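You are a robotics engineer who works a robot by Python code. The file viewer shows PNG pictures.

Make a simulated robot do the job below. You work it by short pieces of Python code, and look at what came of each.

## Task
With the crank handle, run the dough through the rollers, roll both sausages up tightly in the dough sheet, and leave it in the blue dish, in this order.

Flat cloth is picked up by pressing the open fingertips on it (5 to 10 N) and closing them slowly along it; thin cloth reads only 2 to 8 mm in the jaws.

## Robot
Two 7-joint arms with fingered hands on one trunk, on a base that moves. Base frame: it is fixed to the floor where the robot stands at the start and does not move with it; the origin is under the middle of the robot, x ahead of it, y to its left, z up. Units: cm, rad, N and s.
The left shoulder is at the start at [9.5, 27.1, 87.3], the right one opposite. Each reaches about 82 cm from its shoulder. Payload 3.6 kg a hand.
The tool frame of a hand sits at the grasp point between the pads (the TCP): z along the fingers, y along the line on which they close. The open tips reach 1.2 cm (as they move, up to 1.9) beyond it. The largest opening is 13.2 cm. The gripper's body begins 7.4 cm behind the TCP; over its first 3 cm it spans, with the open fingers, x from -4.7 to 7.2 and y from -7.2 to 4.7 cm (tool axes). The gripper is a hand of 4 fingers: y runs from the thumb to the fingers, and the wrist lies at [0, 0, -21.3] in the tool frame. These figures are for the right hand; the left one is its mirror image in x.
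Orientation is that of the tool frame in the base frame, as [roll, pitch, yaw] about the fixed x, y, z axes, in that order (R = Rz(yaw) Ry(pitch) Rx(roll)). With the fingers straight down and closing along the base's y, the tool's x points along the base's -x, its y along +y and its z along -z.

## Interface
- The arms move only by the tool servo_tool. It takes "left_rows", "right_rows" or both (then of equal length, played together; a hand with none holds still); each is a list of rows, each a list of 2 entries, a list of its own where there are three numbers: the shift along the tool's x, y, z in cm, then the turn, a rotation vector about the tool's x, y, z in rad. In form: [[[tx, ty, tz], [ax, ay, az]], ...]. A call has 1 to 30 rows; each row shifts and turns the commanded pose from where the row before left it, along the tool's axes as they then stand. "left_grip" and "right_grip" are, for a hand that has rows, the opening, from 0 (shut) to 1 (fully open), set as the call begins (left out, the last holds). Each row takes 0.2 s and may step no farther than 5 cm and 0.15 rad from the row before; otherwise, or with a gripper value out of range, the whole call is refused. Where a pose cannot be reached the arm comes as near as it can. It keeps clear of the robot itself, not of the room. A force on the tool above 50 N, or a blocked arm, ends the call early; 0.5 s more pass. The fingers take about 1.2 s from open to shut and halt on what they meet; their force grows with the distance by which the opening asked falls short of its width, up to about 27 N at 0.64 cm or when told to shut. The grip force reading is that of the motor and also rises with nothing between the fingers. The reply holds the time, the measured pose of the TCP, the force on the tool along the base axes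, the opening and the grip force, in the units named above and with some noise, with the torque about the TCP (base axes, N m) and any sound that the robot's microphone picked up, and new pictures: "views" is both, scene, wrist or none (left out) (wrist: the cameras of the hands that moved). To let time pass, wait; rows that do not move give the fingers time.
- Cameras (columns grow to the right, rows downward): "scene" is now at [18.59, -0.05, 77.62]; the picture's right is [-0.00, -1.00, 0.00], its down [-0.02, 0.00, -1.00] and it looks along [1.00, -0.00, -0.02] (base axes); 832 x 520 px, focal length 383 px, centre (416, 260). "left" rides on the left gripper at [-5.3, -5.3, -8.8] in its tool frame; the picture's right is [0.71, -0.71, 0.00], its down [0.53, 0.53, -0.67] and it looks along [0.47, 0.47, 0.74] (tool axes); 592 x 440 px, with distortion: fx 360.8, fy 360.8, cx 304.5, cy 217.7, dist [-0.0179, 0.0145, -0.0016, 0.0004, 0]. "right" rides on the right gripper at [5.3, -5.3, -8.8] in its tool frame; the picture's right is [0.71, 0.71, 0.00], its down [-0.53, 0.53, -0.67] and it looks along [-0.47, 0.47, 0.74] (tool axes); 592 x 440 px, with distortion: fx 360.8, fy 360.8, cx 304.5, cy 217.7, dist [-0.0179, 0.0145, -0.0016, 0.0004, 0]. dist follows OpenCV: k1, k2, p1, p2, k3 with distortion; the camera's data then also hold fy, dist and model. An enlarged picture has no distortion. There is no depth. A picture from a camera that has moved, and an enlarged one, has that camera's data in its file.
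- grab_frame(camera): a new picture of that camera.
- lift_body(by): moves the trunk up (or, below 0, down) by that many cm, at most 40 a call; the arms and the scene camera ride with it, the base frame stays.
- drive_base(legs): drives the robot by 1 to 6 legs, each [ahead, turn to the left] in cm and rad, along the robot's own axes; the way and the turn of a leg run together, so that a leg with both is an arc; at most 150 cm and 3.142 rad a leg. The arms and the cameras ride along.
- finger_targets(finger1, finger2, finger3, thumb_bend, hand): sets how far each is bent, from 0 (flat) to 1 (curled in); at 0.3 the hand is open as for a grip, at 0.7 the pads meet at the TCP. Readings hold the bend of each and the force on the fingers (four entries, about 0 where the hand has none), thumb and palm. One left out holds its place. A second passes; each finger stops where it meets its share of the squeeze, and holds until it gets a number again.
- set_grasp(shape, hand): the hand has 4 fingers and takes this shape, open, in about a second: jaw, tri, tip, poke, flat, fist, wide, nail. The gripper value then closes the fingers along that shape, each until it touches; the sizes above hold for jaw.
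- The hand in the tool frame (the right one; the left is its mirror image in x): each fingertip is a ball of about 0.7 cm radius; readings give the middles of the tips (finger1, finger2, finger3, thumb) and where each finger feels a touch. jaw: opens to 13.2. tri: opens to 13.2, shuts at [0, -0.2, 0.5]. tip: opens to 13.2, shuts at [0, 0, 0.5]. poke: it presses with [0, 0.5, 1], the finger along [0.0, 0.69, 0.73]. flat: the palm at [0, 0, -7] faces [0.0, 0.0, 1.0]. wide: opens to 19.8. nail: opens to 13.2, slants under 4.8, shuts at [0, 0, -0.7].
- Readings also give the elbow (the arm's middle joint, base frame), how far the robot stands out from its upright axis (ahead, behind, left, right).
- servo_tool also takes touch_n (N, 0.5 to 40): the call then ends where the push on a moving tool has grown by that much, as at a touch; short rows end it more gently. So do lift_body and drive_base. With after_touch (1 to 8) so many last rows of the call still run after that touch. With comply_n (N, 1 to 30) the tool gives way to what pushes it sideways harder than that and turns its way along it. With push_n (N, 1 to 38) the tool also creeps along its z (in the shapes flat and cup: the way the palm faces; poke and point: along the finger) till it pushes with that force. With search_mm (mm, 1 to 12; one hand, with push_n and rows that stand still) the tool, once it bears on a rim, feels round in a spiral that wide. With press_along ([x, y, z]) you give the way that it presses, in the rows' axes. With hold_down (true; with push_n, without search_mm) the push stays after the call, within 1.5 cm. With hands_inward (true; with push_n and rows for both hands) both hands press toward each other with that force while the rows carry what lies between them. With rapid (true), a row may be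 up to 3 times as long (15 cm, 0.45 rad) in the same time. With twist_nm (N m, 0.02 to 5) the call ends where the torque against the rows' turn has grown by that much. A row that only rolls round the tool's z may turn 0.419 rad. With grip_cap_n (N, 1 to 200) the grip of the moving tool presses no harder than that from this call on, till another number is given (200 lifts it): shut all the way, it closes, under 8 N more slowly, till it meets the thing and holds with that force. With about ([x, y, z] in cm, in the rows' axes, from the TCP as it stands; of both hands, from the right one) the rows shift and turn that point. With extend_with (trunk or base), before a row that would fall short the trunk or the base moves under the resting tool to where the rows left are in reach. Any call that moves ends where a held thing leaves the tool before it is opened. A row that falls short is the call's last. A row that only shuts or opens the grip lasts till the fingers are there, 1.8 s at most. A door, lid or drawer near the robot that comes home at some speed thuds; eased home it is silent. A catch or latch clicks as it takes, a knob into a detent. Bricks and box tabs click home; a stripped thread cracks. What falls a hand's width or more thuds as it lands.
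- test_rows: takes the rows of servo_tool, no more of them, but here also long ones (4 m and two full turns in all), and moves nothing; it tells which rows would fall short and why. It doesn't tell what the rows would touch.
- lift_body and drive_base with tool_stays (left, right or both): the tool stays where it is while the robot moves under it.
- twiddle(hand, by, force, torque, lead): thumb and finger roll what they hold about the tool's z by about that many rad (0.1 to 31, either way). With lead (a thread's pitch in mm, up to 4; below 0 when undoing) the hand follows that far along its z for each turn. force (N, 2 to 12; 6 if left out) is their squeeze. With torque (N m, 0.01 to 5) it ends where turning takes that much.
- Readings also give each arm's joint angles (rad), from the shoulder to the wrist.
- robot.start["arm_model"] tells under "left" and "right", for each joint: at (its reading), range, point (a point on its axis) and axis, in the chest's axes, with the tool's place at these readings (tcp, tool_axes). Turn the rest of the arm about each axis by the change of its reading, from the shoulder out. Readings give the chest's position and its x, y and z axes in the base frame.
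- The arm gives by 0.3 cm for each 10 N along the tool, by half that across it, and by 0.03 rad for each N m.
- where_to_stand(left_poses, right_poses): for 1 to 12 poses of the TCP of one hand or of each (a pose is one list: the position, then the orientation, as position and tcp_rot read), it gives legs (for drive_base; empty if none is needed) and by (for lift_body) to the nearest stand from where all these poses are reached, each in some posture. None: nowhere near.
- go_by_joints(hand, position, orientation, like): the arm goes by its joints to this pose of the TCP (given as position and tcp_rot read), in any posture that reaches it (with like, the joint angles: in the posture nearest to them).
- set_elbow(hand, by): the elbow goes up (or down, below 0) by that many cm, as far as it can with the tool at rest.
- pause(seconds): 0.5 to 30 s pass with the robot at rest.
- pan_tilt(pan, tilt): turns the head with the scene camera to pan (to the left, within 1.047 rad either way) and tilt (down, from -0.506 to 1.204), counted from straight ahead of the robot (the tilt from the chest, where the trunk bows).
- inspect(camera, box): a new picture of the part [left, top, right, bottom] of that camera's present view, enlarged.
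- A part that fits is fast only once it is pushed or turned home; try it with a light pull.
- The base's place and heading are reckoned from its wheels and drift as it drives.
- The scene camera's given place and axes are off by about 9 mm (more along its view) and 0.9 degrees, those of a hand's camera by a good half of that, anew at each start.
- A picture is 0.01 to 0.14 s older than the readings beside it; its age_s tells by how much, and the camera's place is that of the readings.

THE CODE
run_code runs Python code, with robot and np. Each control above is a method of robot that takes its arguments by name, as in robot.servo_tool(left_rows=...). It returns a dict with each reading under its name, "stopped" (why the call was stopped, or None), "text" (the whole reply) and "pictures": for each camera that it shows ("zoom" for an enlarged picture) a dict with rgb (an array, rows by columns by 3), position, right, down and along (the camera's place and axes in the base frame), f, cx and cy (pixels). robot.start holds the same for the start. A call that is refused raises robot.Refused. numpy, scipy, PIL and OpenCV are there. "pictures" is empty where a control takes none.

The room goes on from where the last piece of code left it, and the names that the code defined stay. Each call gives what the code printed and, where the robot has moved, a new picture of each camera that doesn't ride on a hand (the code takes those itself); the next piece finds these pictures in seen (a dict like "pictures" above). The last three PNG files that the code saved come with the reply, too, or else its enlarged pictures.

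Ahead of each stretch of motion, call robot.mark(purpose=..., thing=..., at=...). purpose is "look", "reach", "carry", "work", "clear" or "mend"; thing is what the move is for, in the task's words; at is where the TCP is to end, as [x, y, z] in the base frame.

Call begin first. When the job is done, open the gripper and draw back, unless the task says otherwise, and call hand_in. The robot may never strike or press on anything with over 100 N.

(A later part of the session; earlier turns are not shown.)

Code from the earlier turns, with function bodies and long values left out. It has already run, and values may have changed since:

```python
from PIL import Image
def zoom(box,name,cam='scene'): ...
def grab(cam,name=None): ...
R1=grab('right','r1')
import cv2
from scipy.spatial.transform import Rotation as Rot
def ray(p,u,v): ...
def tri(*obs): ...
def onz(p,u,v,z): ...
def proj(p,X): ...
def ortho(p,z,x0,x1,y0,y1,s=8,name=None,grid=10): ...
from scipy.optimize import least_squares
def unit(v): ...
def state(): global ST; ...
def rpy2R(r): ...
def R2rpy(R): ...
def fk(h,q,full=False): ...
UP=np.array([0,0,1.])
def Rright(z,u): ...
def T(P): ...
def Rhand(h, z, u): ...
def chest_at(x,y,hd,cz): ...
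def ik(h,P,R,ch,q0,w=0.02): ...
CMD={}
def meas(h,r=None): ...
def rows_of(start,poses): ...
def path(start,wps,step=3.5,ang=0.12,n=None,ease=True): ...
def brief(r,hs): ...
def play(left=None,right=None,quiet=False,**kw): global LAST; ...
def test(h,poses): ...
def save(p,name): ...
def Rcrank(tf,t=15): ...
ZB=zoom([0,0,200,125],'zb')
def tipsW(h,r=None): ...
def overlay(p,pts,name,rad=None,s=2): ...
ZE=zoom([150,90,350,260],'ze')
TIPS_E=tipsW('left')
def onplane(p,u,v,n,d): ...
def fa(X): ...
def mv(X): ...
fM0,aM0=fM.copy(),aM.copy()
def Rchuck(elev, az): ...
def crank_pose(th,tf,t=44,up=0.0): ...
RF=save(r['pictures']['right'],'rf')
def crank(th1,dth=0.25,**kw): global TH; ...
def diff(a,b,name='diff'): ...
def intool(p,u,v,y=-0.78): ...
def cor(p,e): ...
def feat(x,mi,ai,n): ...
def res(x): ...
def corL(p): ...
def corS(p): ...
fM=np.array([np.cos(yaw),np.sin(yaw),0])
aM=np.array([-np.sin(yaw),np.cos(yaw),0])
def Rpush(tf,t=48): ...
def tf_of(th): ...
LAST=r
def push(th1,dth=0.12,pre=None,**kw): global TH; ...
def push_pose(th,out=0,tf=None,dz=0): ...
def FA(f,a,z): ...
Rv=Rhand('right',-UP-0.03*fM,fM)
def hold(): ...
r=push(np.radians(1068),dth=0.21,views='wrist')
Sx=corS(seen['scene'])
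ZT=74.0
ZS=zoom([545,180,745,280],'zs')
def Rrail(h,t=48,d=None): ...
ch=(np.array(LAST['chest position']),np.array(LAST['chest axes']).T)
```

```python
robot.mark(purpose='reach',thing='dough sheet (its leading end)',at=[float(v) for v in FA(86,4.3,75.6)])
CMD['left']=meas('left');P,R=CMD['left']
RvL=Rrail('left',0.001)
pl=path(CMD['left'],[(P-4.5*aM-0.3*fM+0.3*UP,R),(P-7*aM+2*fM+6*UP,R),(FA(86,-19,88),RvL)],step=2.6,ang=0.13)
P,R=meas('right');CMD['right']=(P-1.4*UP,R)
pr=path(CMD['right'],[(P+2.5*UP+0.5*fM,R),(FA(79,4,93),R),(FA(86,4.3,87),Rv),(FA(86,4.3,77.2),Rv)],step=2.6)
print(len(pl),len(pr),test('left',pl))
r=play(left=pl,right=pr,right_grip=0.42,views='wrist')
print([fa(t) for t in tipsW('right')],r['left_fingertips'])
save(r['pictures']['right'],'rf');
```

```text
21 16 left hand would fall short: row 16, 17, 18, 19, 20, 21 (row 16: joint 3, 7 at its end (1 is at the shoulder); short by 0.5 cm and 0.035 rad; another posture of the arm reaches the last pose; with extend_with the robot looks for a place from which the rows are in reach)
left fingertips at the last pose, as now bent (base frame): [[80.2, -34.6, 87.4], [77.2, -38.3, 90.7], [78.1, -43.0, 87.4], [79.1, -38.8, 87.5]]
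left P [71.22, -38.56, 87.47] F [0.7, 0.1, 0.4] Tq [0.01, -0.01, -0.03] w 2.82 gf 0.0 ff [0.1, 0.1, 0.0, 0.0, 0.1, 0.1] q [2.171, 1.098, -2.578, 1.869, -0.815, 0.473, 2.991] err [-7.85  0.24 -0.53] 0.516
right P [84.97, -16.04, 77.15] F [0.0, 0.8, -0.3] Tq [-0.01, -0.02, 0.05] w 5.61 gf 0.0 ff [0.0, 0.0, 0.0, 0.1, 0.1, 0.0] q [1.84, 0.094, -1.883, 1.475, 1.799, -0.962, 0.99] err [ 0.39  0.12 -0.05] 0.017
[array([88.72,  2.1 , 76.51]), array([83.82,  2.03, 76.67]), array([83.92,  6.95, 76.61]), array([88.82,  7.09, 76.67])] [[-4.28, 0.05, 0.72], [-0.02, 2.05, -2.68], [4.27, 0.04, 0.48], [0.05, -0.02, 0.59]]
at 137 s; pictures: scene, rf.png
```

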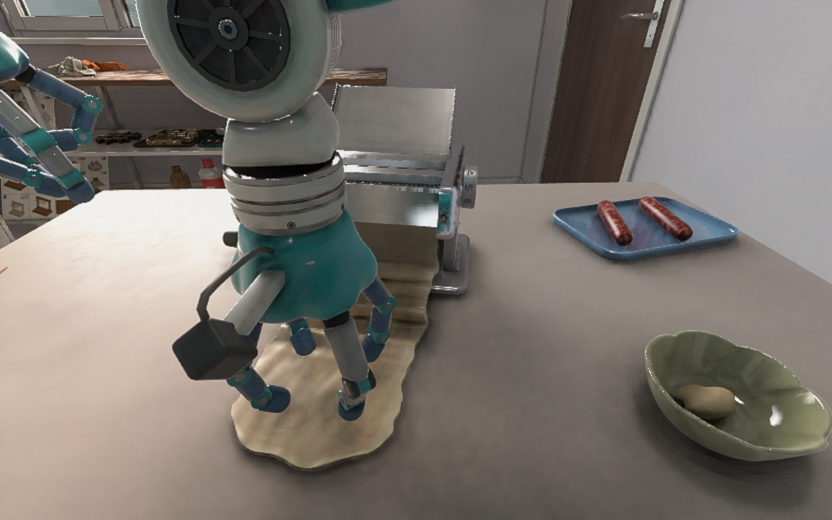

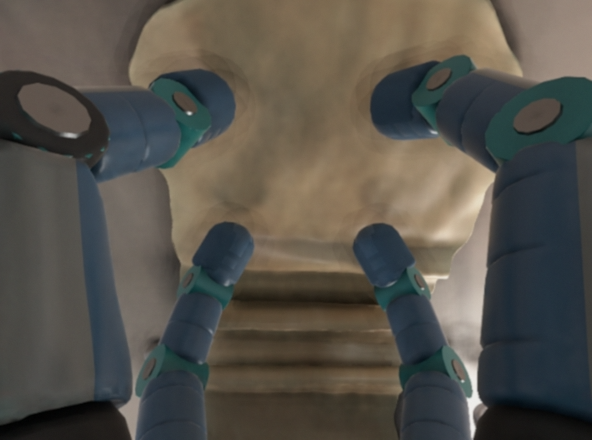

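```python
print([l for l in r['text'].split('\n') if 'short' in l or 'command' in l or 'reach' in l])
CMD['right']=meas('right');P,R=CMD['right']
r=play(right=path(CMD['right'],[(P-0.3*aM-2.1*UP,Rv)],n=5),touch_n=2.5)
robot.mark(purpose='work',thing='dough sheet (draw it out of the machine)',at=[float(v) for v in FA(93,4.3,75.6)])
P,R=CMD['right']
r=play(right=path(CMD['right'],[(P+6.8*fM,R)],n=12),push_n=3,views='wrist')
print([fa(t) for t in tipsW('right')])
save(r['pictures']['right'],'rf');
```

```text
['left hand out of reach, approached as far as the arm can: row 16 (row 16: joint 3, 7 at its end (1 is at the shoulder); short by 0.4 cm and 0.035 rad)']
right P [84.8, -16.18, 75.58] F [-0.5, 0.6, 1.0] Tq [-0.01, -0.05, 0.0] w 5.6 gf 0.0 ff [0.0, 0.0, 0.0, 0.1, 0.0, 0.0] q [1.817, 0.066, -1.913, 1.449, 1.78, -0.925, 0.995] err [0. 0. 0.] 0.0
STOPPED stopped in row 5 (right hand): the force on the tool changed by as much as was asked; the commanded pose now lies on the row's line, as far along as the tool got
right P [91.33, -17.9, 75.63] F [-2.4, 0.4, 2.9] Tq [-0.05, -0.02, -0.03] w 5.6 gf 0.1 ff [0.0, 0.0, 0.0, 0.0, 0.1, 0.1] q [1.831, 0.021, -1.866, 1.614, 1.651, -0.939, 1.257] err [0. 0. 0.] 0.0
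[array([95.34,  1.8 , 74.99]), array([90.44,  1.71, 75.19]), array([90.5 ,  6.7 , 75.18]), array([95.43,  6.79, 75.1 ])]
at 141 s; pictures: scene, rf.png
```

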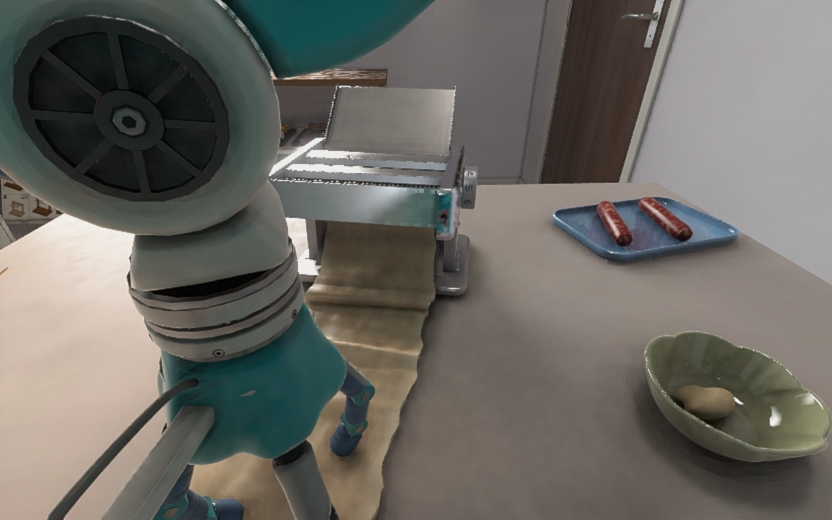

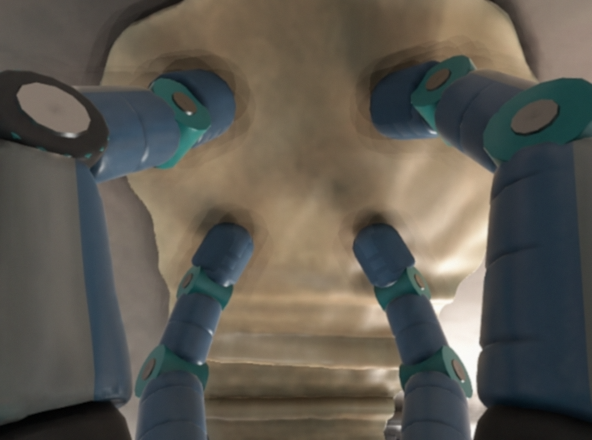

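```python
CMD['left']=meas('left')
Lx=grab('left','lg1');print(Lx['position'],Lx['along'])
zoom([290,200,470,330],'zm');zoom([150,280,450,440],'zn','right');
```

```text
[ 79.84 -39.59  94.95] [-0.77  0.09 -0.64]
at 141 s; pictures: lg1.png, zm.png, zn.png
```

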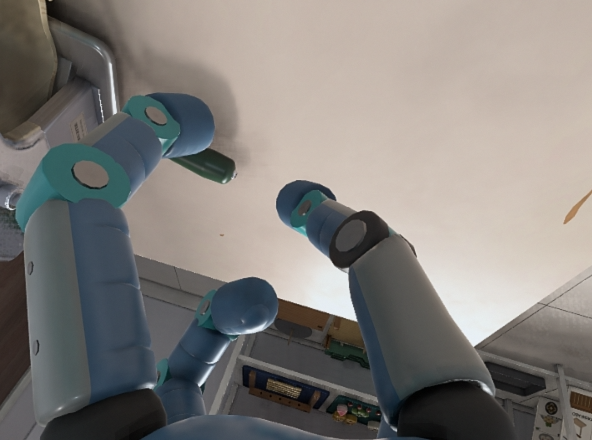

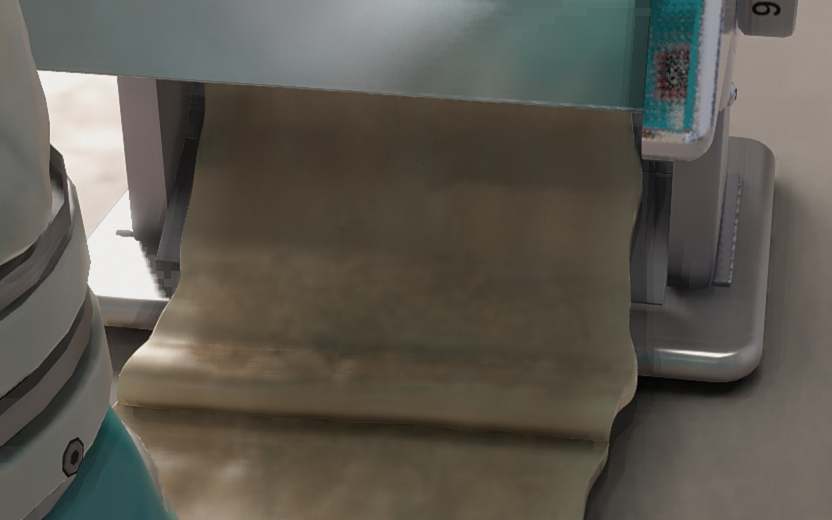

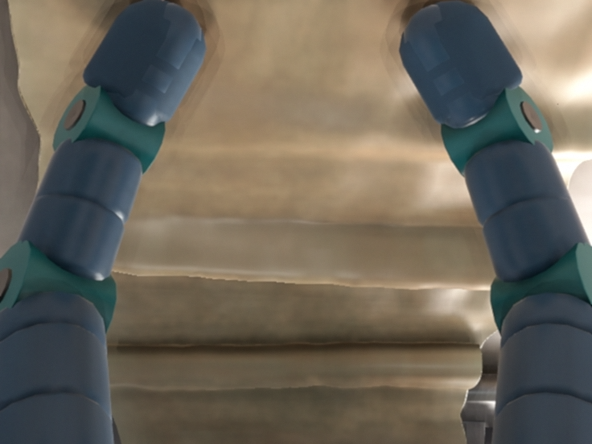

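```python
zs=corS(ZS)
s1=[onz(zs,243,162,75.5),onz(zs,328,297,75.5)];s2=[onz(zs,419,146,75.5),onz(zs,578,276,75.5)]
for s in(s1,s2): print(s,np.linalg.norm(s[1]-s[0]),np.degrees(np.arctan2(*(s[1]-s[0])[1::-1])))
def Rsaus(d,tilt,side=0):
    # d: sausage axis pointing to the robot; camera corner along d, hand leaning along d
    t=np.radians(tilt);return Rhand('right',-UP*np.cos(t)-unit(d)*np.sin(t),d)
d1=unit(s1[1]-s1[0]);M1=(s1[0]+s1[1])/2
ch=(np.array(LAST['chest position']),np.array(LAST['chest axes']).T)
for M,d in((M1,d1),((s2[0]+s2[1])/2,unit(s2[1]-s2[0]))):
  for tilt in(10,15,20):
    q,e,m=ik('right',M+0.5*d+0.4*UP,Rsaus(d,tilt),ch,np.array(LAST['right_joint angles']));print(tilt,round(e,2),q,m.min())
for f in(87,91):
  for u in(aM,-aM):
    q,e,m=ik('right',FA(f,4.2,76),Rhand('right',-UP,u),ch,np.array(LAST['right_joint angles']));print(f,u,round(e,2),q,m.min())
```

```text
[array([54.71, 21.66, 75.5 ]), array([64.68, 19.03, 75.5 ])] 10.312971560513084 -14.793249277951972
[array([53.93, 28.81, 75.5 ]), array([64.11, 27.53, 75.5 ])] 10.260821111141452 -7.192131682505681
10 0.0 [ 1.39  0.6  -1.61  0.8   1.65 -1.06 -0.13] 0.7624612072796135
15 0.0 [ 1.39  0.66 -1.63  0.96  1.53 -0.98  0.02] 0.9223788598845232
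20 0.0 [ 1.38  0.71 -1.64  1.08  1.39 -0.91  0.16] 0.92613508653058
10 0.0 [ 1.31  0.62 -1.45  0.56  1.66 -1.1  -0.56] 0.5273261567625246
15 0.0 [ 1.32  0.73 -1.56  0.79  1.65 -0.96 -0.41] 0.7561529134005603
20 0.0 [ 1.3   0.8  -1.55  0.95  1.53 -0.87 -0.28] 0.9116369112830629
87 [0.24 0.97 0.  ] 0.0 [ 1.66  0.11 -1.74  1.46  1.6  -1.11 -0.55] 0.5161491345546815
87 [-0.24 -0.97 -0.  ] 0.0 [ 1.82  0.07 -1.91  1.46  1.8  -0.92  2.56] 0.4382478471066924
91 [0.24 0.97 0.  ] 0.0 [ 1.64  0.09 -1.71  1.57  1.52 -1.14 -0.41] 0.49558664942131775
91 [-0.24 -0.97 -0.  ] 0.0 [ 1.88  0.03 -1.93  1.57  1.79 -0.86  2.71] 0.29464392846181076
at 141 s; pictures: none, as the robot has not moved
```

```python
robot.mark(purpose='reach',thing='first sausage',at=[float(v) for v in M1+0.4*UP])
P,R=CMD['right'];Rs=Rsaus(d1,10)
pr=path(CMD['right'],[(P+3*UP,R),(np.array([84,-2,86.]),R),(np.array([70,16,87.]),Rs),(M1-7*Rs[:,2],Rs)],step=3.6)
t=test('right',pr);print(t)
if t.startswith('every'):
    r=play(right=pr,views='wrist')
    RA=r['pictures']['right'];overlay(RA,tipsW('right')+s1+s2,'rf',None,2)
    ZS2=zoom([545,120,745,280],'zs');overlay(corS(ZS2),tipsW('right'),'zs',0.7,1)
```

```text
every row is in reach
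right fingertips at the last pose, as now bent (base frame): [[62.6, 17.3, 81.3], [58.0, 18.4, 82.2], [59.2, 23.2, 82.1], [64.0, 22.0, 81.3]]
right P [61.2, 20.34, 82.17] F [-0.1, 0.6, 0.8] Tq [-0.01, 0.01, 0.0] w 5.61 gf 0.1 ff [0.1, 0.0, 0.0, 0.0, 0.1, 0.1] q [1.604, 0.719, -1.841, 1.016, 1.85, -1.037, -0.052] err [ 0.33  0.3  -0.22] 0.006
at 145 s; pictures: scene, rf.png, zs.png
```

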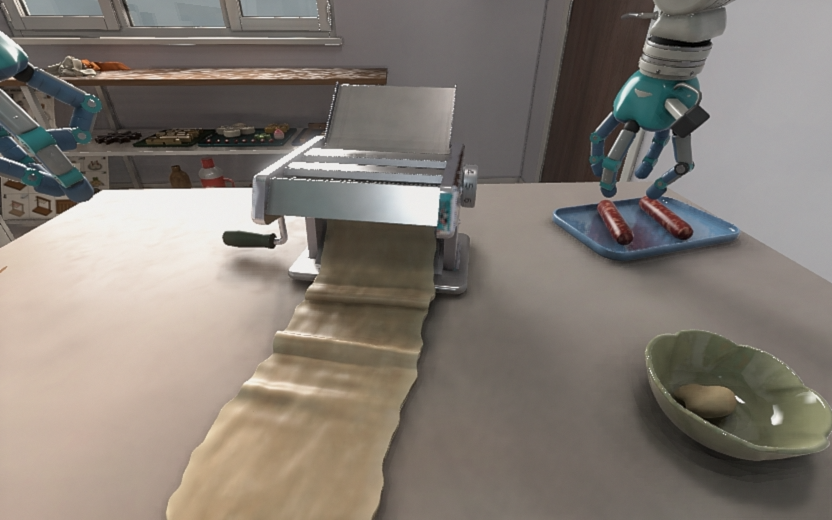

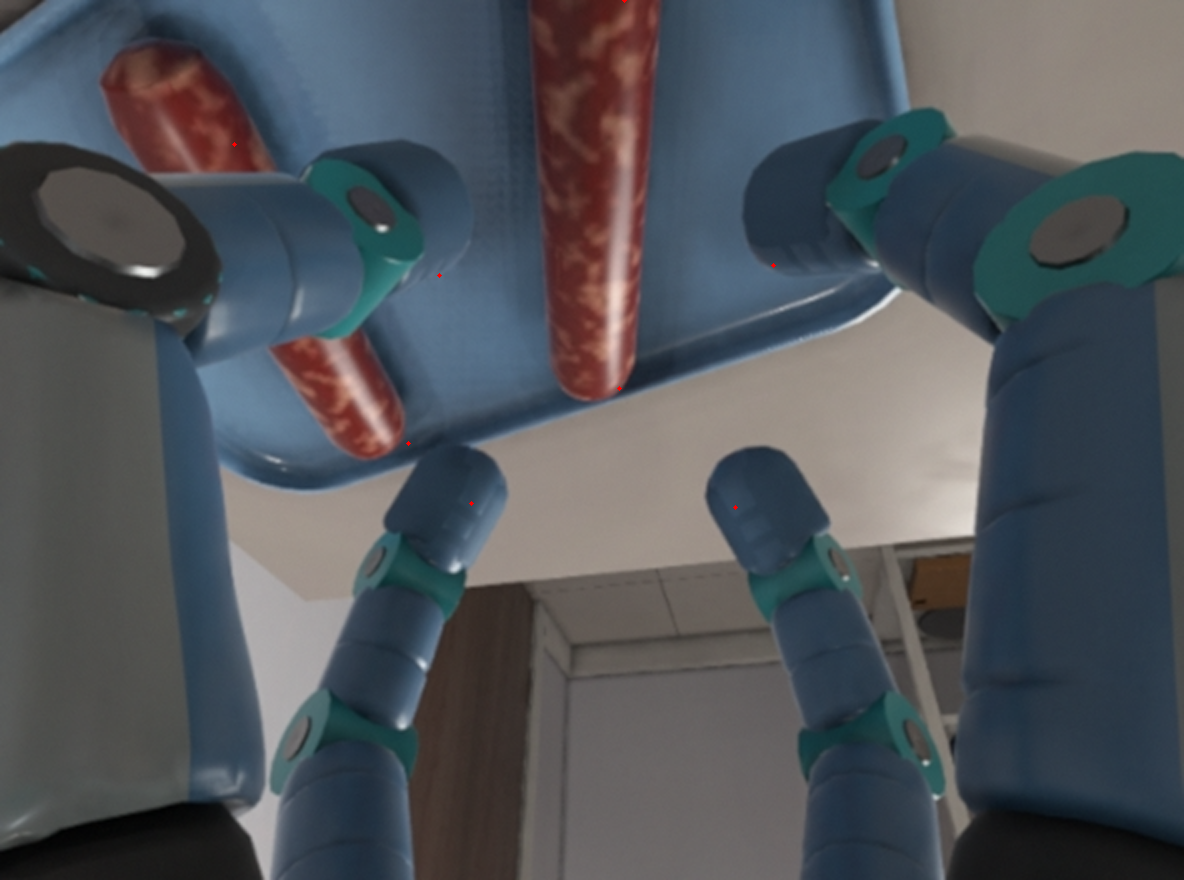

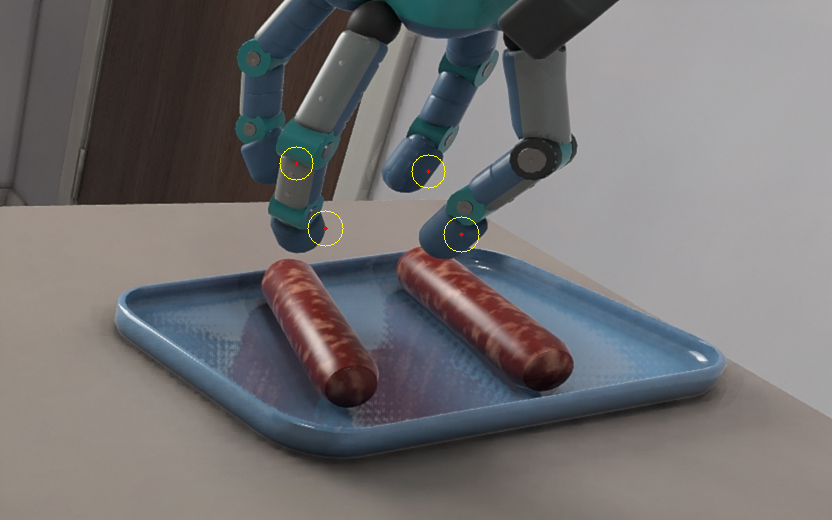

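```python
BtR=np.stack([unit([0.71,0.71,0]),unit([-0.53,0.53,-0.67]),unit([-0.47,0.47,0.74])],1)
def t2w(p,t):
    B=np.stack([p['right'],p['down'],p['along']],1);return p['position']+B@(BtR.T@(np.array(t)-[5.3,-5.3,-8.8]))
def rt(r): return [[r,0,.5],[0,r,.5],[-r,0,.5],[0,-r,.5]]
obsR=[(RA,rt(3.5),[(401,102),(234,244),None,(207,104)],[(1,),]),]
print([proj(RA,t2w(RA,t)) for t in rt(3.5)])
OR=[(RA,[3.5,0,.5],(402,104)),(RA,[0,3.5,.5],(374,244)),(RA,[-3.5,0,.5],(233,244)),(RA,[0,-3.5,.5],(206,105)),
(RF,[1.26,0.03,.63],(334,159)),(RF,[0.06,1.18,.64],(332,207)),(RF,[-1.14,0,.58],(275,208)),(RF,[0,-1.43,.54],(266,155)),
(R1,[0,7.2,.5],(435,292)),(R1,[-7.25,0,.45],(173,292))]
def resR(e):
    return np.r_[np.concatenate([(proj(cor(p,e),t2w(p,t))-uv)/3 for p,t,uv in OR]),e[:3]/[0.35,0.35,0.7],e[3:]/0.006]
s=least_squares(resR,np.zeros(6));ER=s.x;print(ER[:3],np.degrees(ER[3:]),np.round(s.fun,1))
tp=tipsW('right')
OS=[(ZS2,tp[0],(300,233)),(ZS2,tp[3],(440,240)),(ZS2,tp[2],(403,173)),(ZE,TIPS_E[0],(295,313))]
LA_P=np.array([58.72,-40.73,92.58]);Rg0=Rhand('left',(-UP*np.cos(np.radians(15))-fM0*np.sin(np.radians(15)))*np.cos(np.radians(15))+aM0*np.sin(np.radians(15)),-aM0)
OS+=[(ZB,LA_P+Rg0@np.array([-3.9,-.07,.55]),(360,474)),(ZB,LA_P+Rg0@np.array([0,3.98,.57]),(500,428))]
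def resS(e):
    return np.r_[np.concatenate([(proj(cor(p,e),X)-uv)/4 for p,X,uv in OS]),e[:3]/[0.5,0.5,1.0],e[3:]/0.009]
s=least_squares(resS,np.zeros(6));ES=s.x;print(ES[:3],np.degrees(ES[3:]),np.round(s.fun,1))
def corR(p): return cor(p,ER)
ra=corR(RA);zs=corS(ZS2)
print('s1',[onz(zs,u,v,75.45) for u,v in((287,280),(351,382))],[onz(ra,u,v,75.45) for u,v in((296.5,180),(297.5,0))])
print('s2',[onz(zs,u,v,75.45) for u,v in((423,268),(546,365))],[onz(ra,u,v,75.45) for u,v in((184,212),(78,45))])
print(tri((zs,423,268),(ra,184,212)),tri((zs,546,365),(ra,78,42)),tri((zs,287,280),(ra,296.5,180)))
```

```text
[array([391.37, 131.53]), array([370.2 , 250.51]), array([238.83, 250.51]), array([217.71, 131.58])]
[0.05 0.32 1.26] [ 0.02 -0.04 -0.02] [-0.   0.9  0.6  0.2 -0.7  0.2 -0.6  0.6  0.5 -0.1 -0.2 -1.1  0.8 -0.9  0.2  0.3 -0.4 -0.3 -0.2  0.1  0.1  0.9  1.8  0.1 -0.1 -0.1]
[-0.01  0.37 -1.24] [-0.19  0.22  0.06] [ 0.9 -0.2 -1.1 -0.4  0.6  0.7  0.6  0.6  1.4 -0.7 -1.9  0.4 -0.   0.7 -1.2 -0.4  0.4  0.1]
s1 [array([54.68, 22.76, 75.45]), array([64.44, 20.14, 75.45])] [array([55.36, 22.22, 75.45]), array([63.82, 19.75, 75.45])]
s2 [array([53.97, 29.93, 75.45]), array([63.83, 28.88, 75.45])] [array([54.48, 29.44, 75.45]), array([64.48, 28.19, 75.45])]
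(array([55.02, 29.05, 75.94]), [0.03, 0.03]) (array([64.78, 27.83, 75.98]), [0.11, 0.11]) (array([55.8 , 22.05, 75.94]), [0.04, 0.04])
at 145 s; pictures: none, as the robot has not moved
```

```python
M1=np.array([60.2,20.85,75.8]);d1=unit([1,-0.28,0]);M2=np.array([59.8,28.52,75.8]);d2=unit([1,-0.125,0])
CMD['right']=meas('right');Rs=Rsaus(d1,8)
G1=M1-0.4*Rs[:,2]
r=play(right=path(CMD['right'],[(G1+1.5*UP,Rs)],step=2),right_grip=0.36)
r=play(right=path(CMD['right'],[(G1,Rs)],n=3),touch_n=3)
r=play(right=[CMD['right']]*2,right_grip=0.0,grip_cap_n=8,views='wrist')
print(r['right_fingertips'],r.get('right_touch'))
save(r['pictures']['right'],'rf');zoom([545,120,745,280],'zs');
```

```text
right P [60.16, 20.77, 77.72] F [0.0, 0.2, 0.0] Tq [-0.02, 0.0, 0.01] w 4.7 gf 0.0 ff [0.1, 0.0, 0.0, 0.0, 0.1, 0.1] q [1.494, 0.602, -1.796, 0.782, 1.874, -1.051, -0.171] err [-0.09 -0.06  0.02] 0.006
right P [60.1, 20.64, 76.31] F [0.3, 0.1, -0.1] Tq [-0.02, 0.01, 0.05] w 4.8 gf 0.1 ff [0.0, 0.1, 0.0, 0.0, 0.1, 0.1] q [1.464, 0.578, -1.789, 0.744, 1.868, -1.037, -0.187] err [-0.15 -0.19  0.11] 0.006
right P [60.08, 20.65, 76.34] F [1.0, 0.7, 0.2] Tq [-0.02, -0.02, 0.0] w 3.27 gf 7.3 ff [3.3, 2.6, 2.7, 0.0, 2.9, 0.1] q [1.466, 0.578, -1.789, 0.744, 1.868, -1.037, -0.185] err [-0.17 -0.18  0.14] 0.006
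[[2.21, 0.0, 0.52], [-0.1, 2.31, 0.61], [-2.31, -0.01, 0.6], [0.03, -2.3, 0.56]] [[2.0, -0.32, 0.4], [-0.26, 1.93, 0.7], [-1.93, 0.28, 0.71], [0.3, -2.05, 0.33]]
at 148 s; pictures: scene, rf.png, zs.png
```

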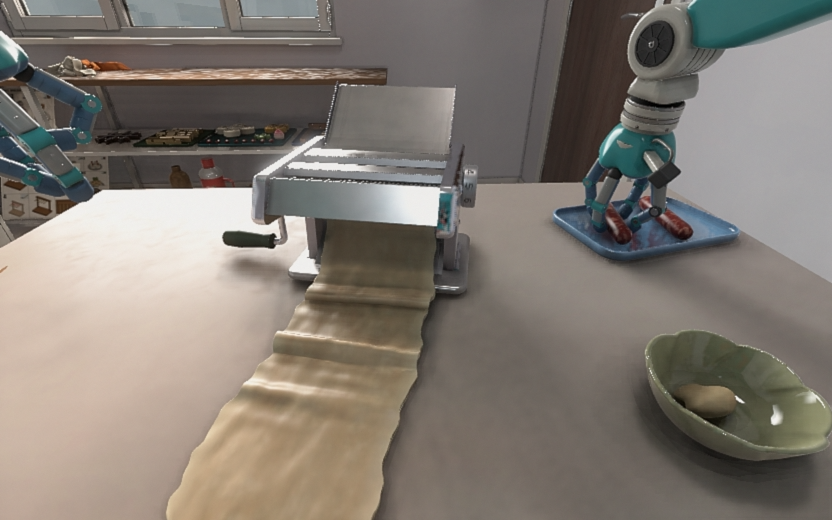

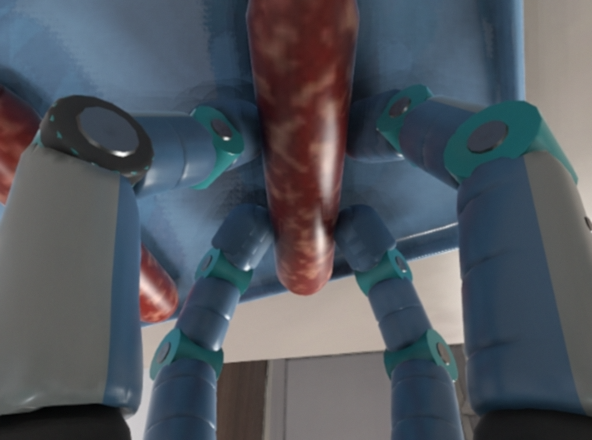

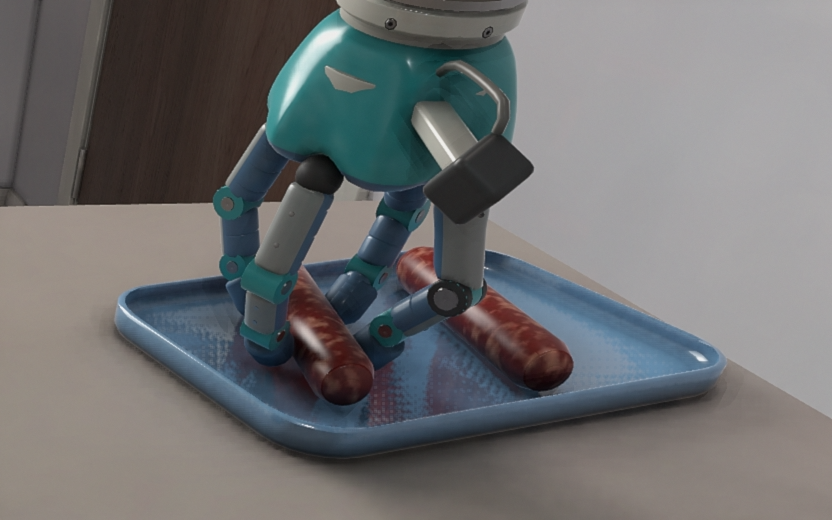

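```python
robot.mark(purpose='carry',thing='first sausage',at=[float(v) for v in FA(87,4.2,76)])
P,R=CMD['right']
r=play(right=path(CMD['right'],[(P+2*UP,R),(P+7*UP+[3,-1,0],R)],step=1.6))
r=robot.pan_tilt(pan=0.05,tilt=0.95);LAST=r
Sx=corS(r['pictures']['scene'])
def orthoF(p,z,f0,f1,a0,a1,s=20,name='o1',grid=2):
    H=int((f1-f0)*s);W=int((a1-a0)*s)
    fs=f0+(np.arange(H)+.5)/s; As=a0+(np.arange(W)+.5)/s
    X=(fs[:,None,None]*fM+As[None,:,None]*aM+z*UP).reshape(-1,3)
    uv=proj(p,X)
    im=cv2.remap(np.ascontiguousarray(p['rgb']),uv[0].reshape(H,W).astype('f4'),uv[1].reshape(H,W).astype('f4'),cv2.INTER_CUBIC)
    for f in np.arange(np.ceil(f0/grid)*grid,f1,grid):
        r_=int((f-f0)*s);cv2.line(im,(0,r_),(14,r_),(255,255,0),1);cv2.putText(im,'%g'%f,(16,r_+4),0,0.4,(255,255,255),1)
        for a in np.arange(np.ceil(a0/grid)*grid,a1,grid): cv2.circle(im,(int((a-a0)*s),r_),1,(255,255,0),-1)
    for a in np.arange(np.ceil(a0/grid)*grid,a1,grid):
        c=int((a-a0)*s);cv2.putText(im,'%g'%a,(c-4,12),0,0.4,(255,255,255),1)
    Image.fromarray(im).save(name+'.png')
orthoF(Sx,74.3,68,103,-8,16)
```

```text
right P [63.13, 19.78, 83.33] F [0.9, 0.7, -1.1] Tq [0.0, 0.01, 0.0] w 3.25 gf 8.4 ff [7.6, 5.3, 5.8, 0.1, 7.2, 0.1] q [1.632, 0.771, -1.841, 1.129, 1.85, -1.065, 0.012] err [-0.12 -0.05  0.13] 0.004
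at 151 s; pictures: scene, o1.png
```

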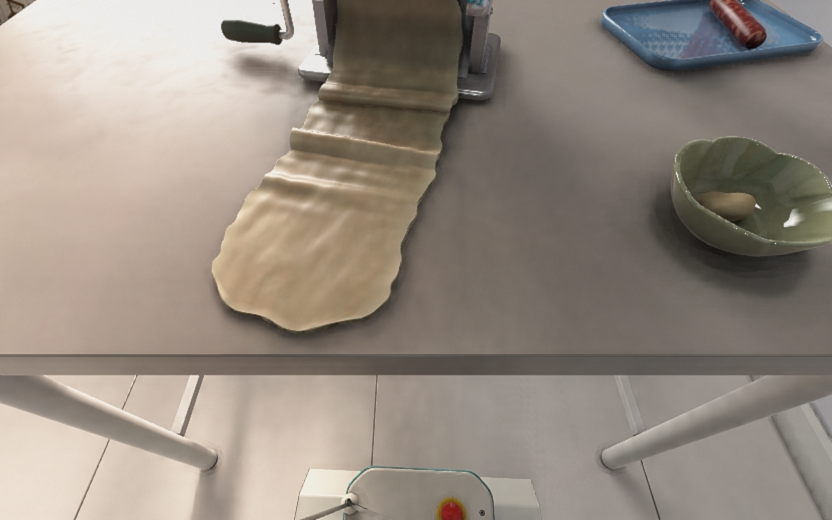

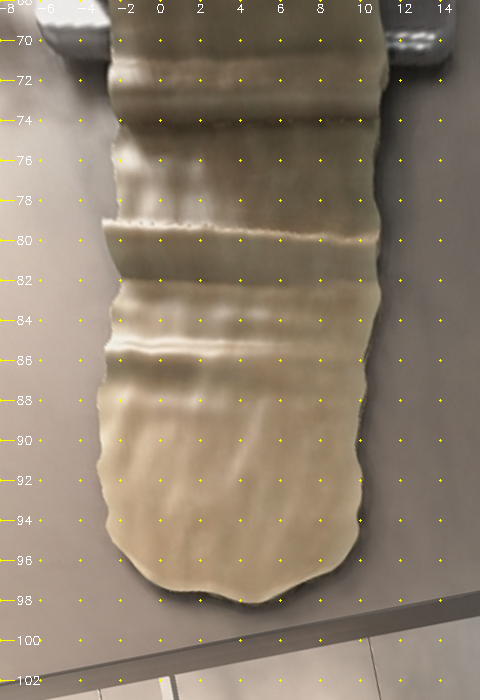

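```python
aS=Rot.from_euler('z',np.radians(-1)).apply(aM)
Rpl=Rsaus(aS,8)
# sausage middle in the hand
PB=FA(84.2,3.8,75.42+0.53)
robot.mark(purpose='carry',thing='first sausage',at=[float(v) for v in PB])
P,R=CMD['right']
pr=path(CMD['right'],[(np.array([77,10,85.]),Rsaus(unit([1,0.5,0]),8)),(np.array([85,-4,84.]),Rsaus(unit([0.6,1,0]),8)),(PB+3*UP,Rpl)],step=2.6,ang=0.1)
t=test('right',pr);print(t)
if t.startswith('every'):
    r=play(right=pr,views='wrist')
    RB=save(r['pictures']['right'],'rf');zoom([230,40,530,280],'zs');
```

```text
every row is in reach
right fingertips at the last pose, as now bent (base frame): [[84.5, -15.3, 78.2], [83.7, -18.3, 78.7], [80.7, -17.5, 78.7], [81.5, -14.5, 78.2]]
right P [82.59, -16.25, 78.96] F [0.6, 0.0, -0.6] Tq [0.0, 0.02, 0.01] w 3.26 gf 8.0 ff [7.3, 6.8, 7.0, 0.1, 7.1, 0.0] q [1.703, 0.225, -1.738, 1.525, 1.623, -0.963, -0.581] err [-0.12 -0.03  0.01] 0.005
at 156 s; pictures: scene, rf.png, zs.png
```

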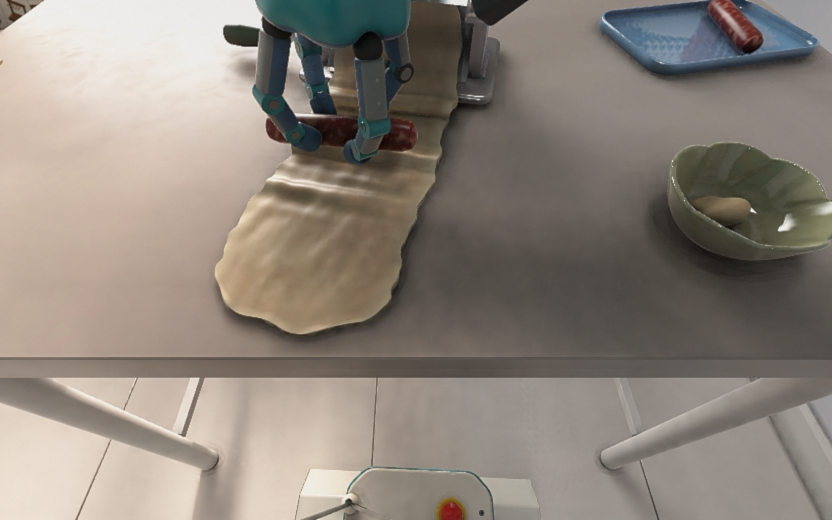

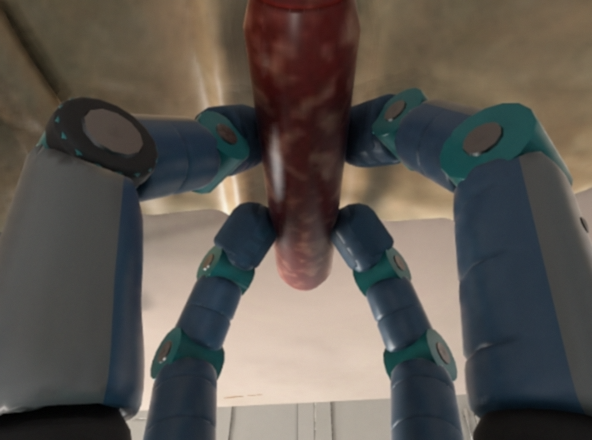

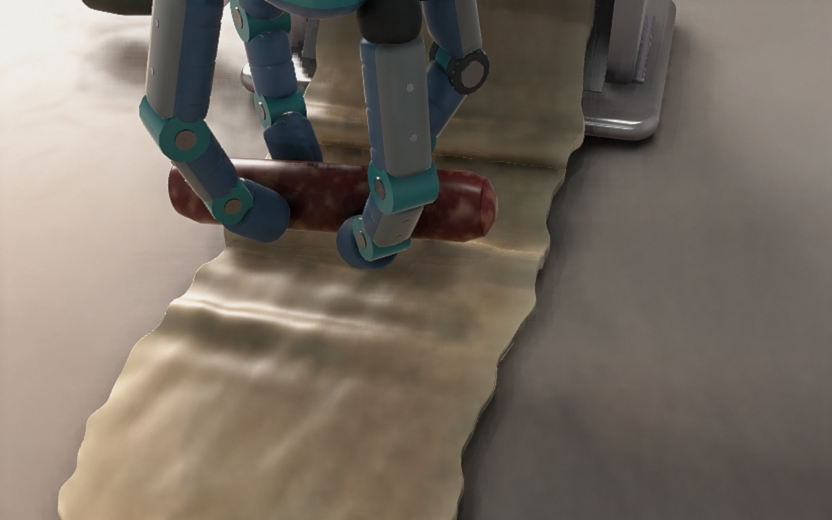

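```python
Zs=corS(zoom([230,40,530,280],'zs'));rb=corR(RB)
eL,e1=tri((Zs,183,190),(rb,304,272));eR,e2=tri((Zs,480,207),(rb,302,-25))
print(fa(eL),e1,fa(eR),e2,[fa(t) for t in tipsW('right')])
for u,v in((172,190),(494,208)): print(fa(onplane(Zs,u,v,fM,84.1)))
overlay(Zs,tipsW('right'),'zs',0.7,1)
for u,v in((200,213),(430,220)): print(fa(onz(rb,u,v,74.3)))
```

```text
[84.16 -1.35 78.45] [0.11, 0.11] [84.32  9.35 79.48] [0.07, 0.07] [array([85.61,  5.16, 78.27]), array([85.69,  2.18, 78.78]), array([82.59,  2.27, 78.68]), array([82.57,  5.21, 78.24])]
[84.1  -1.85 78.46]
[84.1   9.7  79.36]
[78.95 -2.31 74.3 ]
[90.59 -2.96 74.3 ]
at 156 s; pictures: zs.png
```

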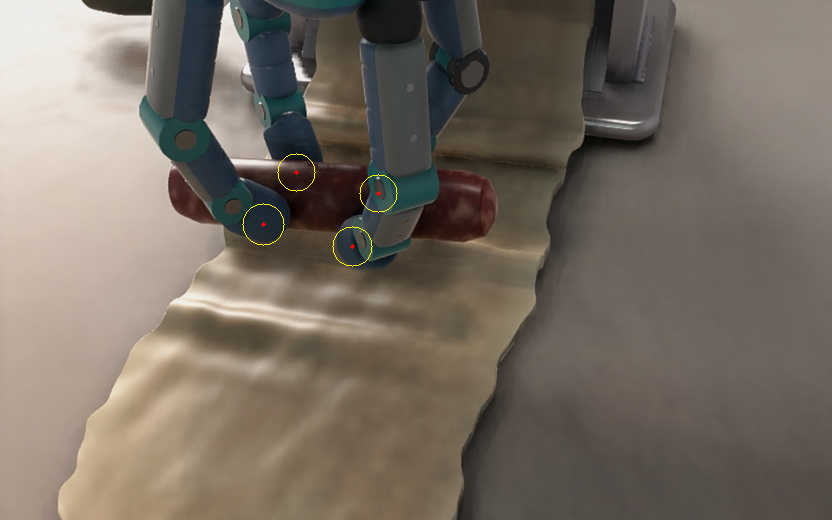

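```python
P,R=CMD['right']
r=play(right=path(CMD['right'],[(P-2.2*UP+0.05*aM,R),(P-3.5*UP+0.05*aM,R)],n=7),touch_n=2.5)
robot.mark(purpose='clear',thing='first sausage',at=[float(v) for v in P+2*UP])
P,R=CMD['right']
r=play(right=[CMD['right']]*2,right_grip=0.36)
robot.mark(purpose='reach',thing='second sausage',at=[float(v) for v in M2+0.4*UP])
Rs2=Rsaus(d2,10)
pr=path(CMD['right'],[(P+4*UP,R),(np.array([84,-3,85.]),Rsaus(unit([0.6,1,0]),8)),(np.array([74,17,86.]),Rsaus(unit([1,0.3,0]),10)),(M2-5.5*Rs2[:,2],Rs2)],step=3.6)
t=test('right',pr);print(t)
if t.startswith('every'):
    r=play(right=pr,views='wrist')
    RC=r['pictures']['right'];overlay(corR(RC),tipsW('right')+[M2+k*d2 for k in(-5.5,0,5.5)],'rf',None,2)
    orthoF(corS(grab('scene')),75.4,68,103,-8,16)
```

```text
right P [82.66, -16.38, 76.11] F [0.2, 1.3, 1.1] Tq [-0.09, 0.04, -0.02] w 3.26 gf 8.2 ff [8.1, 8.2, 9.1, 0.0, 8.2, 0.1] q [1.648, 0.19, -1.766, 1.48, 1.576, -0.934, -0.581] err [0. 0. 0.] 0.0
STOPPED stopped in row 7 (right hand): the force on the tool changed by as much as was asked; the commanded pose now lies on the row's line, as far along as the tool got
right P [82.7, -16.42, 76.07] F [-0.1, -0.5, 1.5] Tq [0.0, 0.02, 0.01] w 4.92 gf 0.2 ff [0.0, 0.0, 0.0, 0.0, 0.0, 0.0] q [1.648, 0.188, -1.766, 1.478, 1.578, -0.937, -0.581] err [ 0.04 -0.04 -0.04] 0.004
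every row is in reach
right fingertips at the last pose, as now bent (base frame): [[62.4, 26.1, 80.4], [58.2, 26.6, 81.0], [58.8, 30.9, 81.1], [63.1, 30.4, 80.4]]
right P [60.66, 28.52, 81.25] F [1.2, 0.3, -0.5] Tq [0.0, 0.05, 0.0] w 4.73 gf 0.1 ff [0.1, 0.0, 0.1, 0.0, 0.0, 0.1] q [1.475, 0.777, -1.733, 0.831, 1.864, -1.061, -0.454] err [-0.09  0.12  0.03] 0.008
at 164 s; pictures: scene, rf.png, o1.png
```

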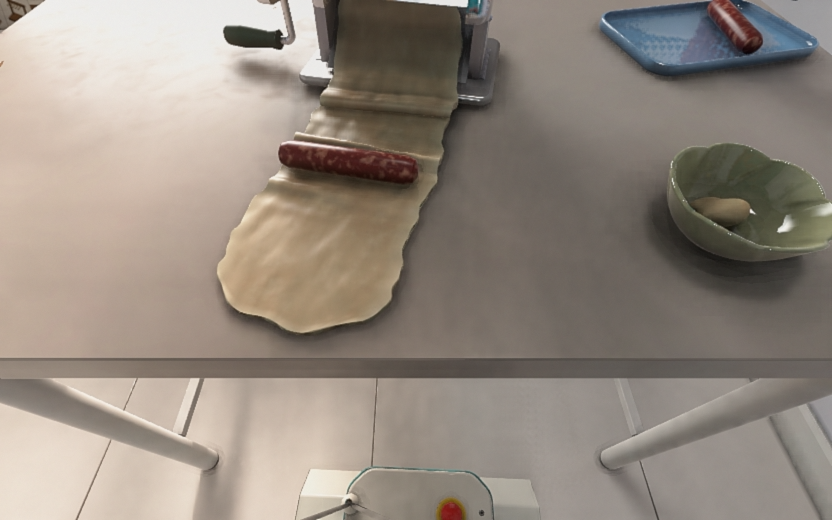

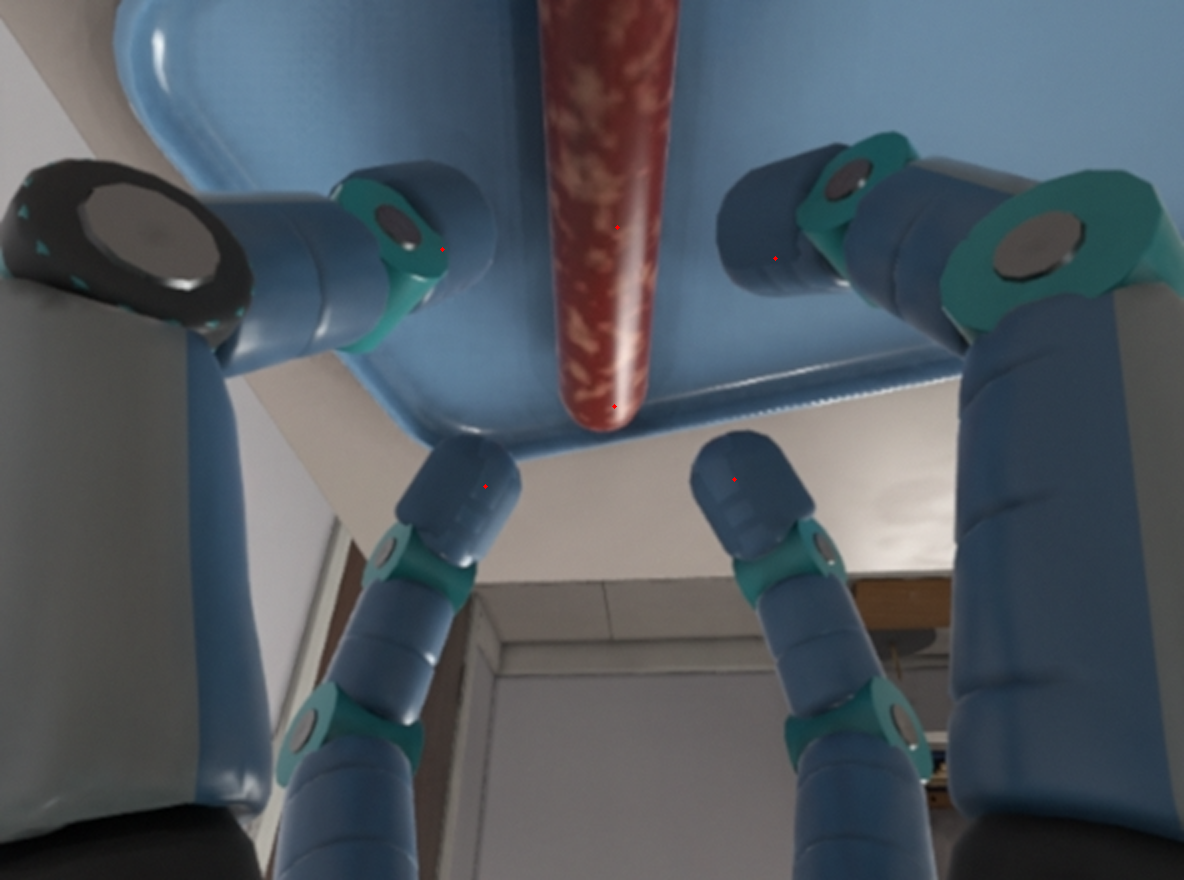

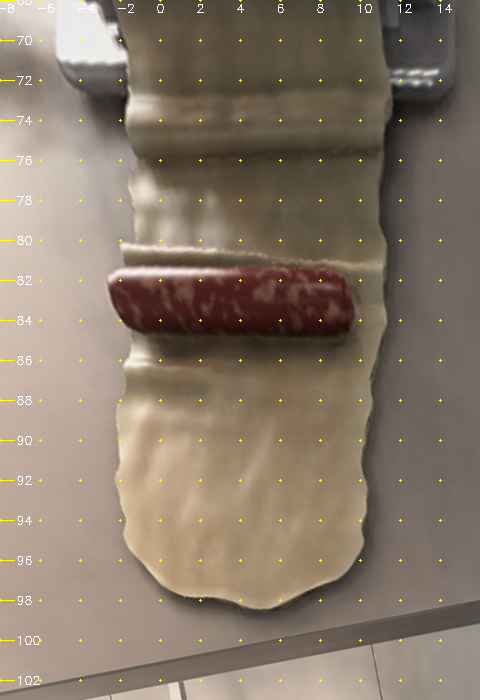

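```python
CMD['right']=meas('right');Rs2=Rsaus(d2,8)
G2=M2+np.array([0.1,0.17,0])-0.55*Rs2[:,2]
r=play(right=path(CMD['right'],[(G2+1.3*UP,Rs2)],step=2))
r=play(right=path(CMD['right'],[(G2,Rs2)],n=3),touch_n=3)
r=play(right=[CMD['right']]*2,right_grip=0.0,grip_cap_n=8)
print(r['right_fingertips'],r.get('right_touch'))
PA=FA(87.0,3.75,75.95)
robot.mark(purpose='carry',thing='second sausage',at=[float(v) for v in PA])
P,R=CMD['right']
pr=path(CMD['right'],[(P+2*UP,R),(P+7*UP+[3,-2,0],R),(np.array([77,12,85.]),Rsaus(unit([1,0.5,0]),8)),(np.array([86,-4,84.]),Rsaus(unit([0.6,1,0]),8)),(PA+3.3*UP,Rpl)],step=2.6,ang=0.1)
if r['right_grip_width']>2.8:
    r=play(right=pr,views='wrist')
    RB=save(r['pictures']['right'],'rf');Zs=zoom([200,60,500,300],'zs')
```

```text
right P [60.08, 28.56, 77.59] F [0.4, 0.1, -0.4] Tq [0.01, -0.04, 0.0] w 4.73 gf 0.2 ff [0.1, 0.0, 0.0, 0.0, 0.1, 0.1] q [1.393, 0.632, -1.684, 0.555, 1.899, -1.1, -0.595] err [ 0.1  -0.12 -0.05] 0.004
right P [59.98, 28.73, 76.24] F [-0.7, -0.4, 0.2] Tq [0.0, -0.02, -0.01] w 4.73 gf 0.1 ff [0.0, 0.0, 0.0, 0.0, 0.0, 0.0] q [1.365, 0.593, -1.67, 0.487, 1.899, -1.093, -0.63] err [ 0.    0.05 -0.1 ] 0.001
right P [59.98, 28.74, 76.29] F [0.0, -0.5, 0.4] Tq [-0.02, 0.04, -0.02] w 3.27 gf 7.7 ff [6.2, 6.9, 6.3, 0.0, 7.0, 0.0] q [1.367, 0.595, -1.67, 0.49, 1.897, -1.091, -0.627] err [ 0.    0.06 -0.05] 0.001
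[[2.29, 0.06, 0.55], [0.0, 2.11, 0.5], [-2.32, -0.06, 0.46], [-0.02, -2.23, 0.53]] [[2.03, -0.27, 0.35], [-0.29, 1.82, 0.62], [-1.96, 0.25, 0.55], [0.29, -1.89, 0.29]]
right P [85.4, -17.01, 79.31] F [-0.5, -0.5, 0.0] Tq [0.01, 0.02, -0.06] w 3.23 gf 7.8 ff [6.7, 6.8, 6.1, 0.0, 7.5, 0.0] q [1.705, 0.209, -1.728, 1.599, 1.571, -0.97, -0.464] err [-0.02 -0.08  0.06] 0.007
at 173 s; pictures: scene, rf.png, zs.png
```

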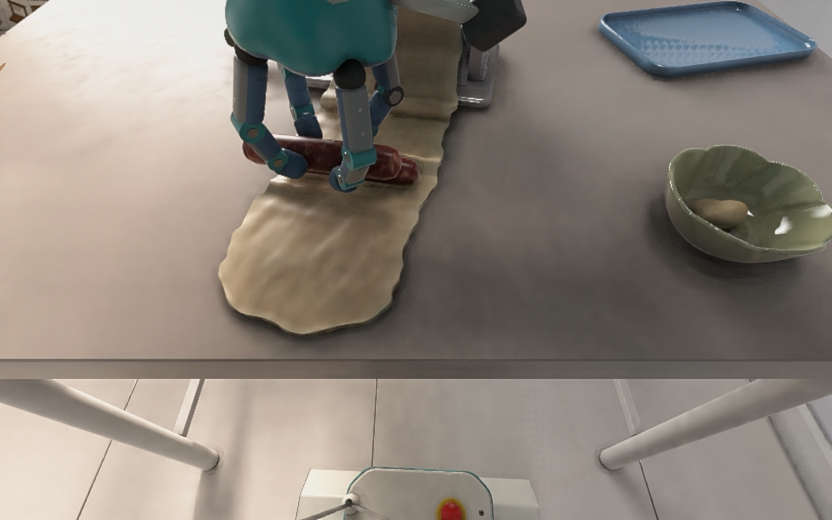

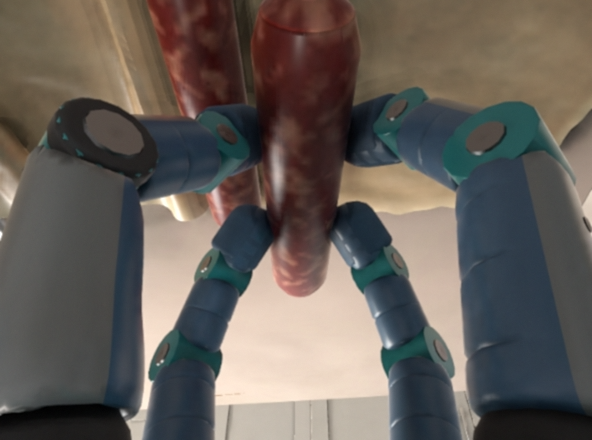

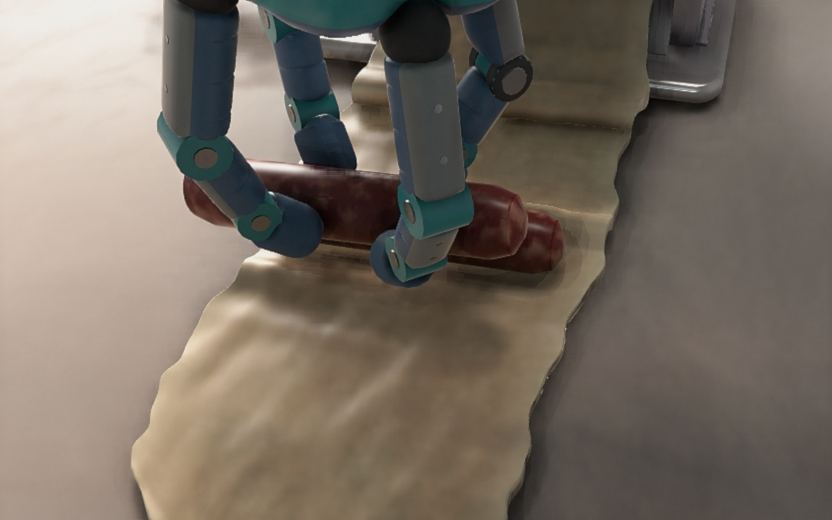

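```python
zs=corS(Zs)
print([fa(onplane(zs,u,v,fM,87.0)) for u,v in((186,190),(524,222))])
P,R=CMD['right']
r=play(right=path(CMD['right'],[(P-2.4*UP+0.25*aM,R),(P-3.8*UP+0.25*aM,R)],n=7),touch_n=2.5)
P,R=CMD['right']
robot.mark(purpose='clear',thing='second sausage',at=[float(v) for v in P+6*UP])
r=play(right=[CMD['right']]*2,right_grip=0.32)
r=play(right=path(CMD['right'],[(P+2.5*UP,R),(P+7*UP+2*fM,R)],step=1.6),views='wrist')
save(r['pictures']['right'],'rf')
orthoF(corS(grab('scene')),75.4,68,103,-8,16)
```

```text
[array([87.  , -2.28, 79.06]), array([87.  ,  9.15, 79.57])]
right P [85.37, -16.89, 76.17] F [-0.5, 0.5, 1.5] Tq [-0.06, 0.03, 0.02] w 3.24 gf 8.3 ff [7.0, 8.6, 7.8, 0.0, 7.7, 0.0] q [1.646, 0.18, -1.766, 1.56, 1.515, -0.937, -0.461] err [0. 0. 0.] 0.0
STOPPED stopped in row 7 (right hand): the force on the tool changed by as much as was asked; the commanded pose now lies on the row's line, as far along as the tool got
right P [85.35, -16.8, 76.09] F [1.0, -0.4, -0.1] Tq [0.0, 0.03, -0.04] w 4.33 gf 0.1 ff [0.0, 0.1, 0.1, 0.0, 0.1, 0.1] q [1.644, 0.178, -1.766, 1.555, 1.517, -0.939, -0.466] err [-0.02  0.09 -0.08] 0.003
right P [87.21, -17.25, 83.03] F [-0.7, 0.3, -0.2] Tq [0.01, -0.01, -0.03] w 4.08 gf 0.1 ff [0.0, 0.0, 0.0, 0.0, 0.1, 0.0] q [1.772, 0.248, -1.674, 1.705, 1.595, -1.014, -0.393] err [-0.1   0.11 -0.14] 0.003
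at 178 s; pictures: scene, rf.png, o1.png
```

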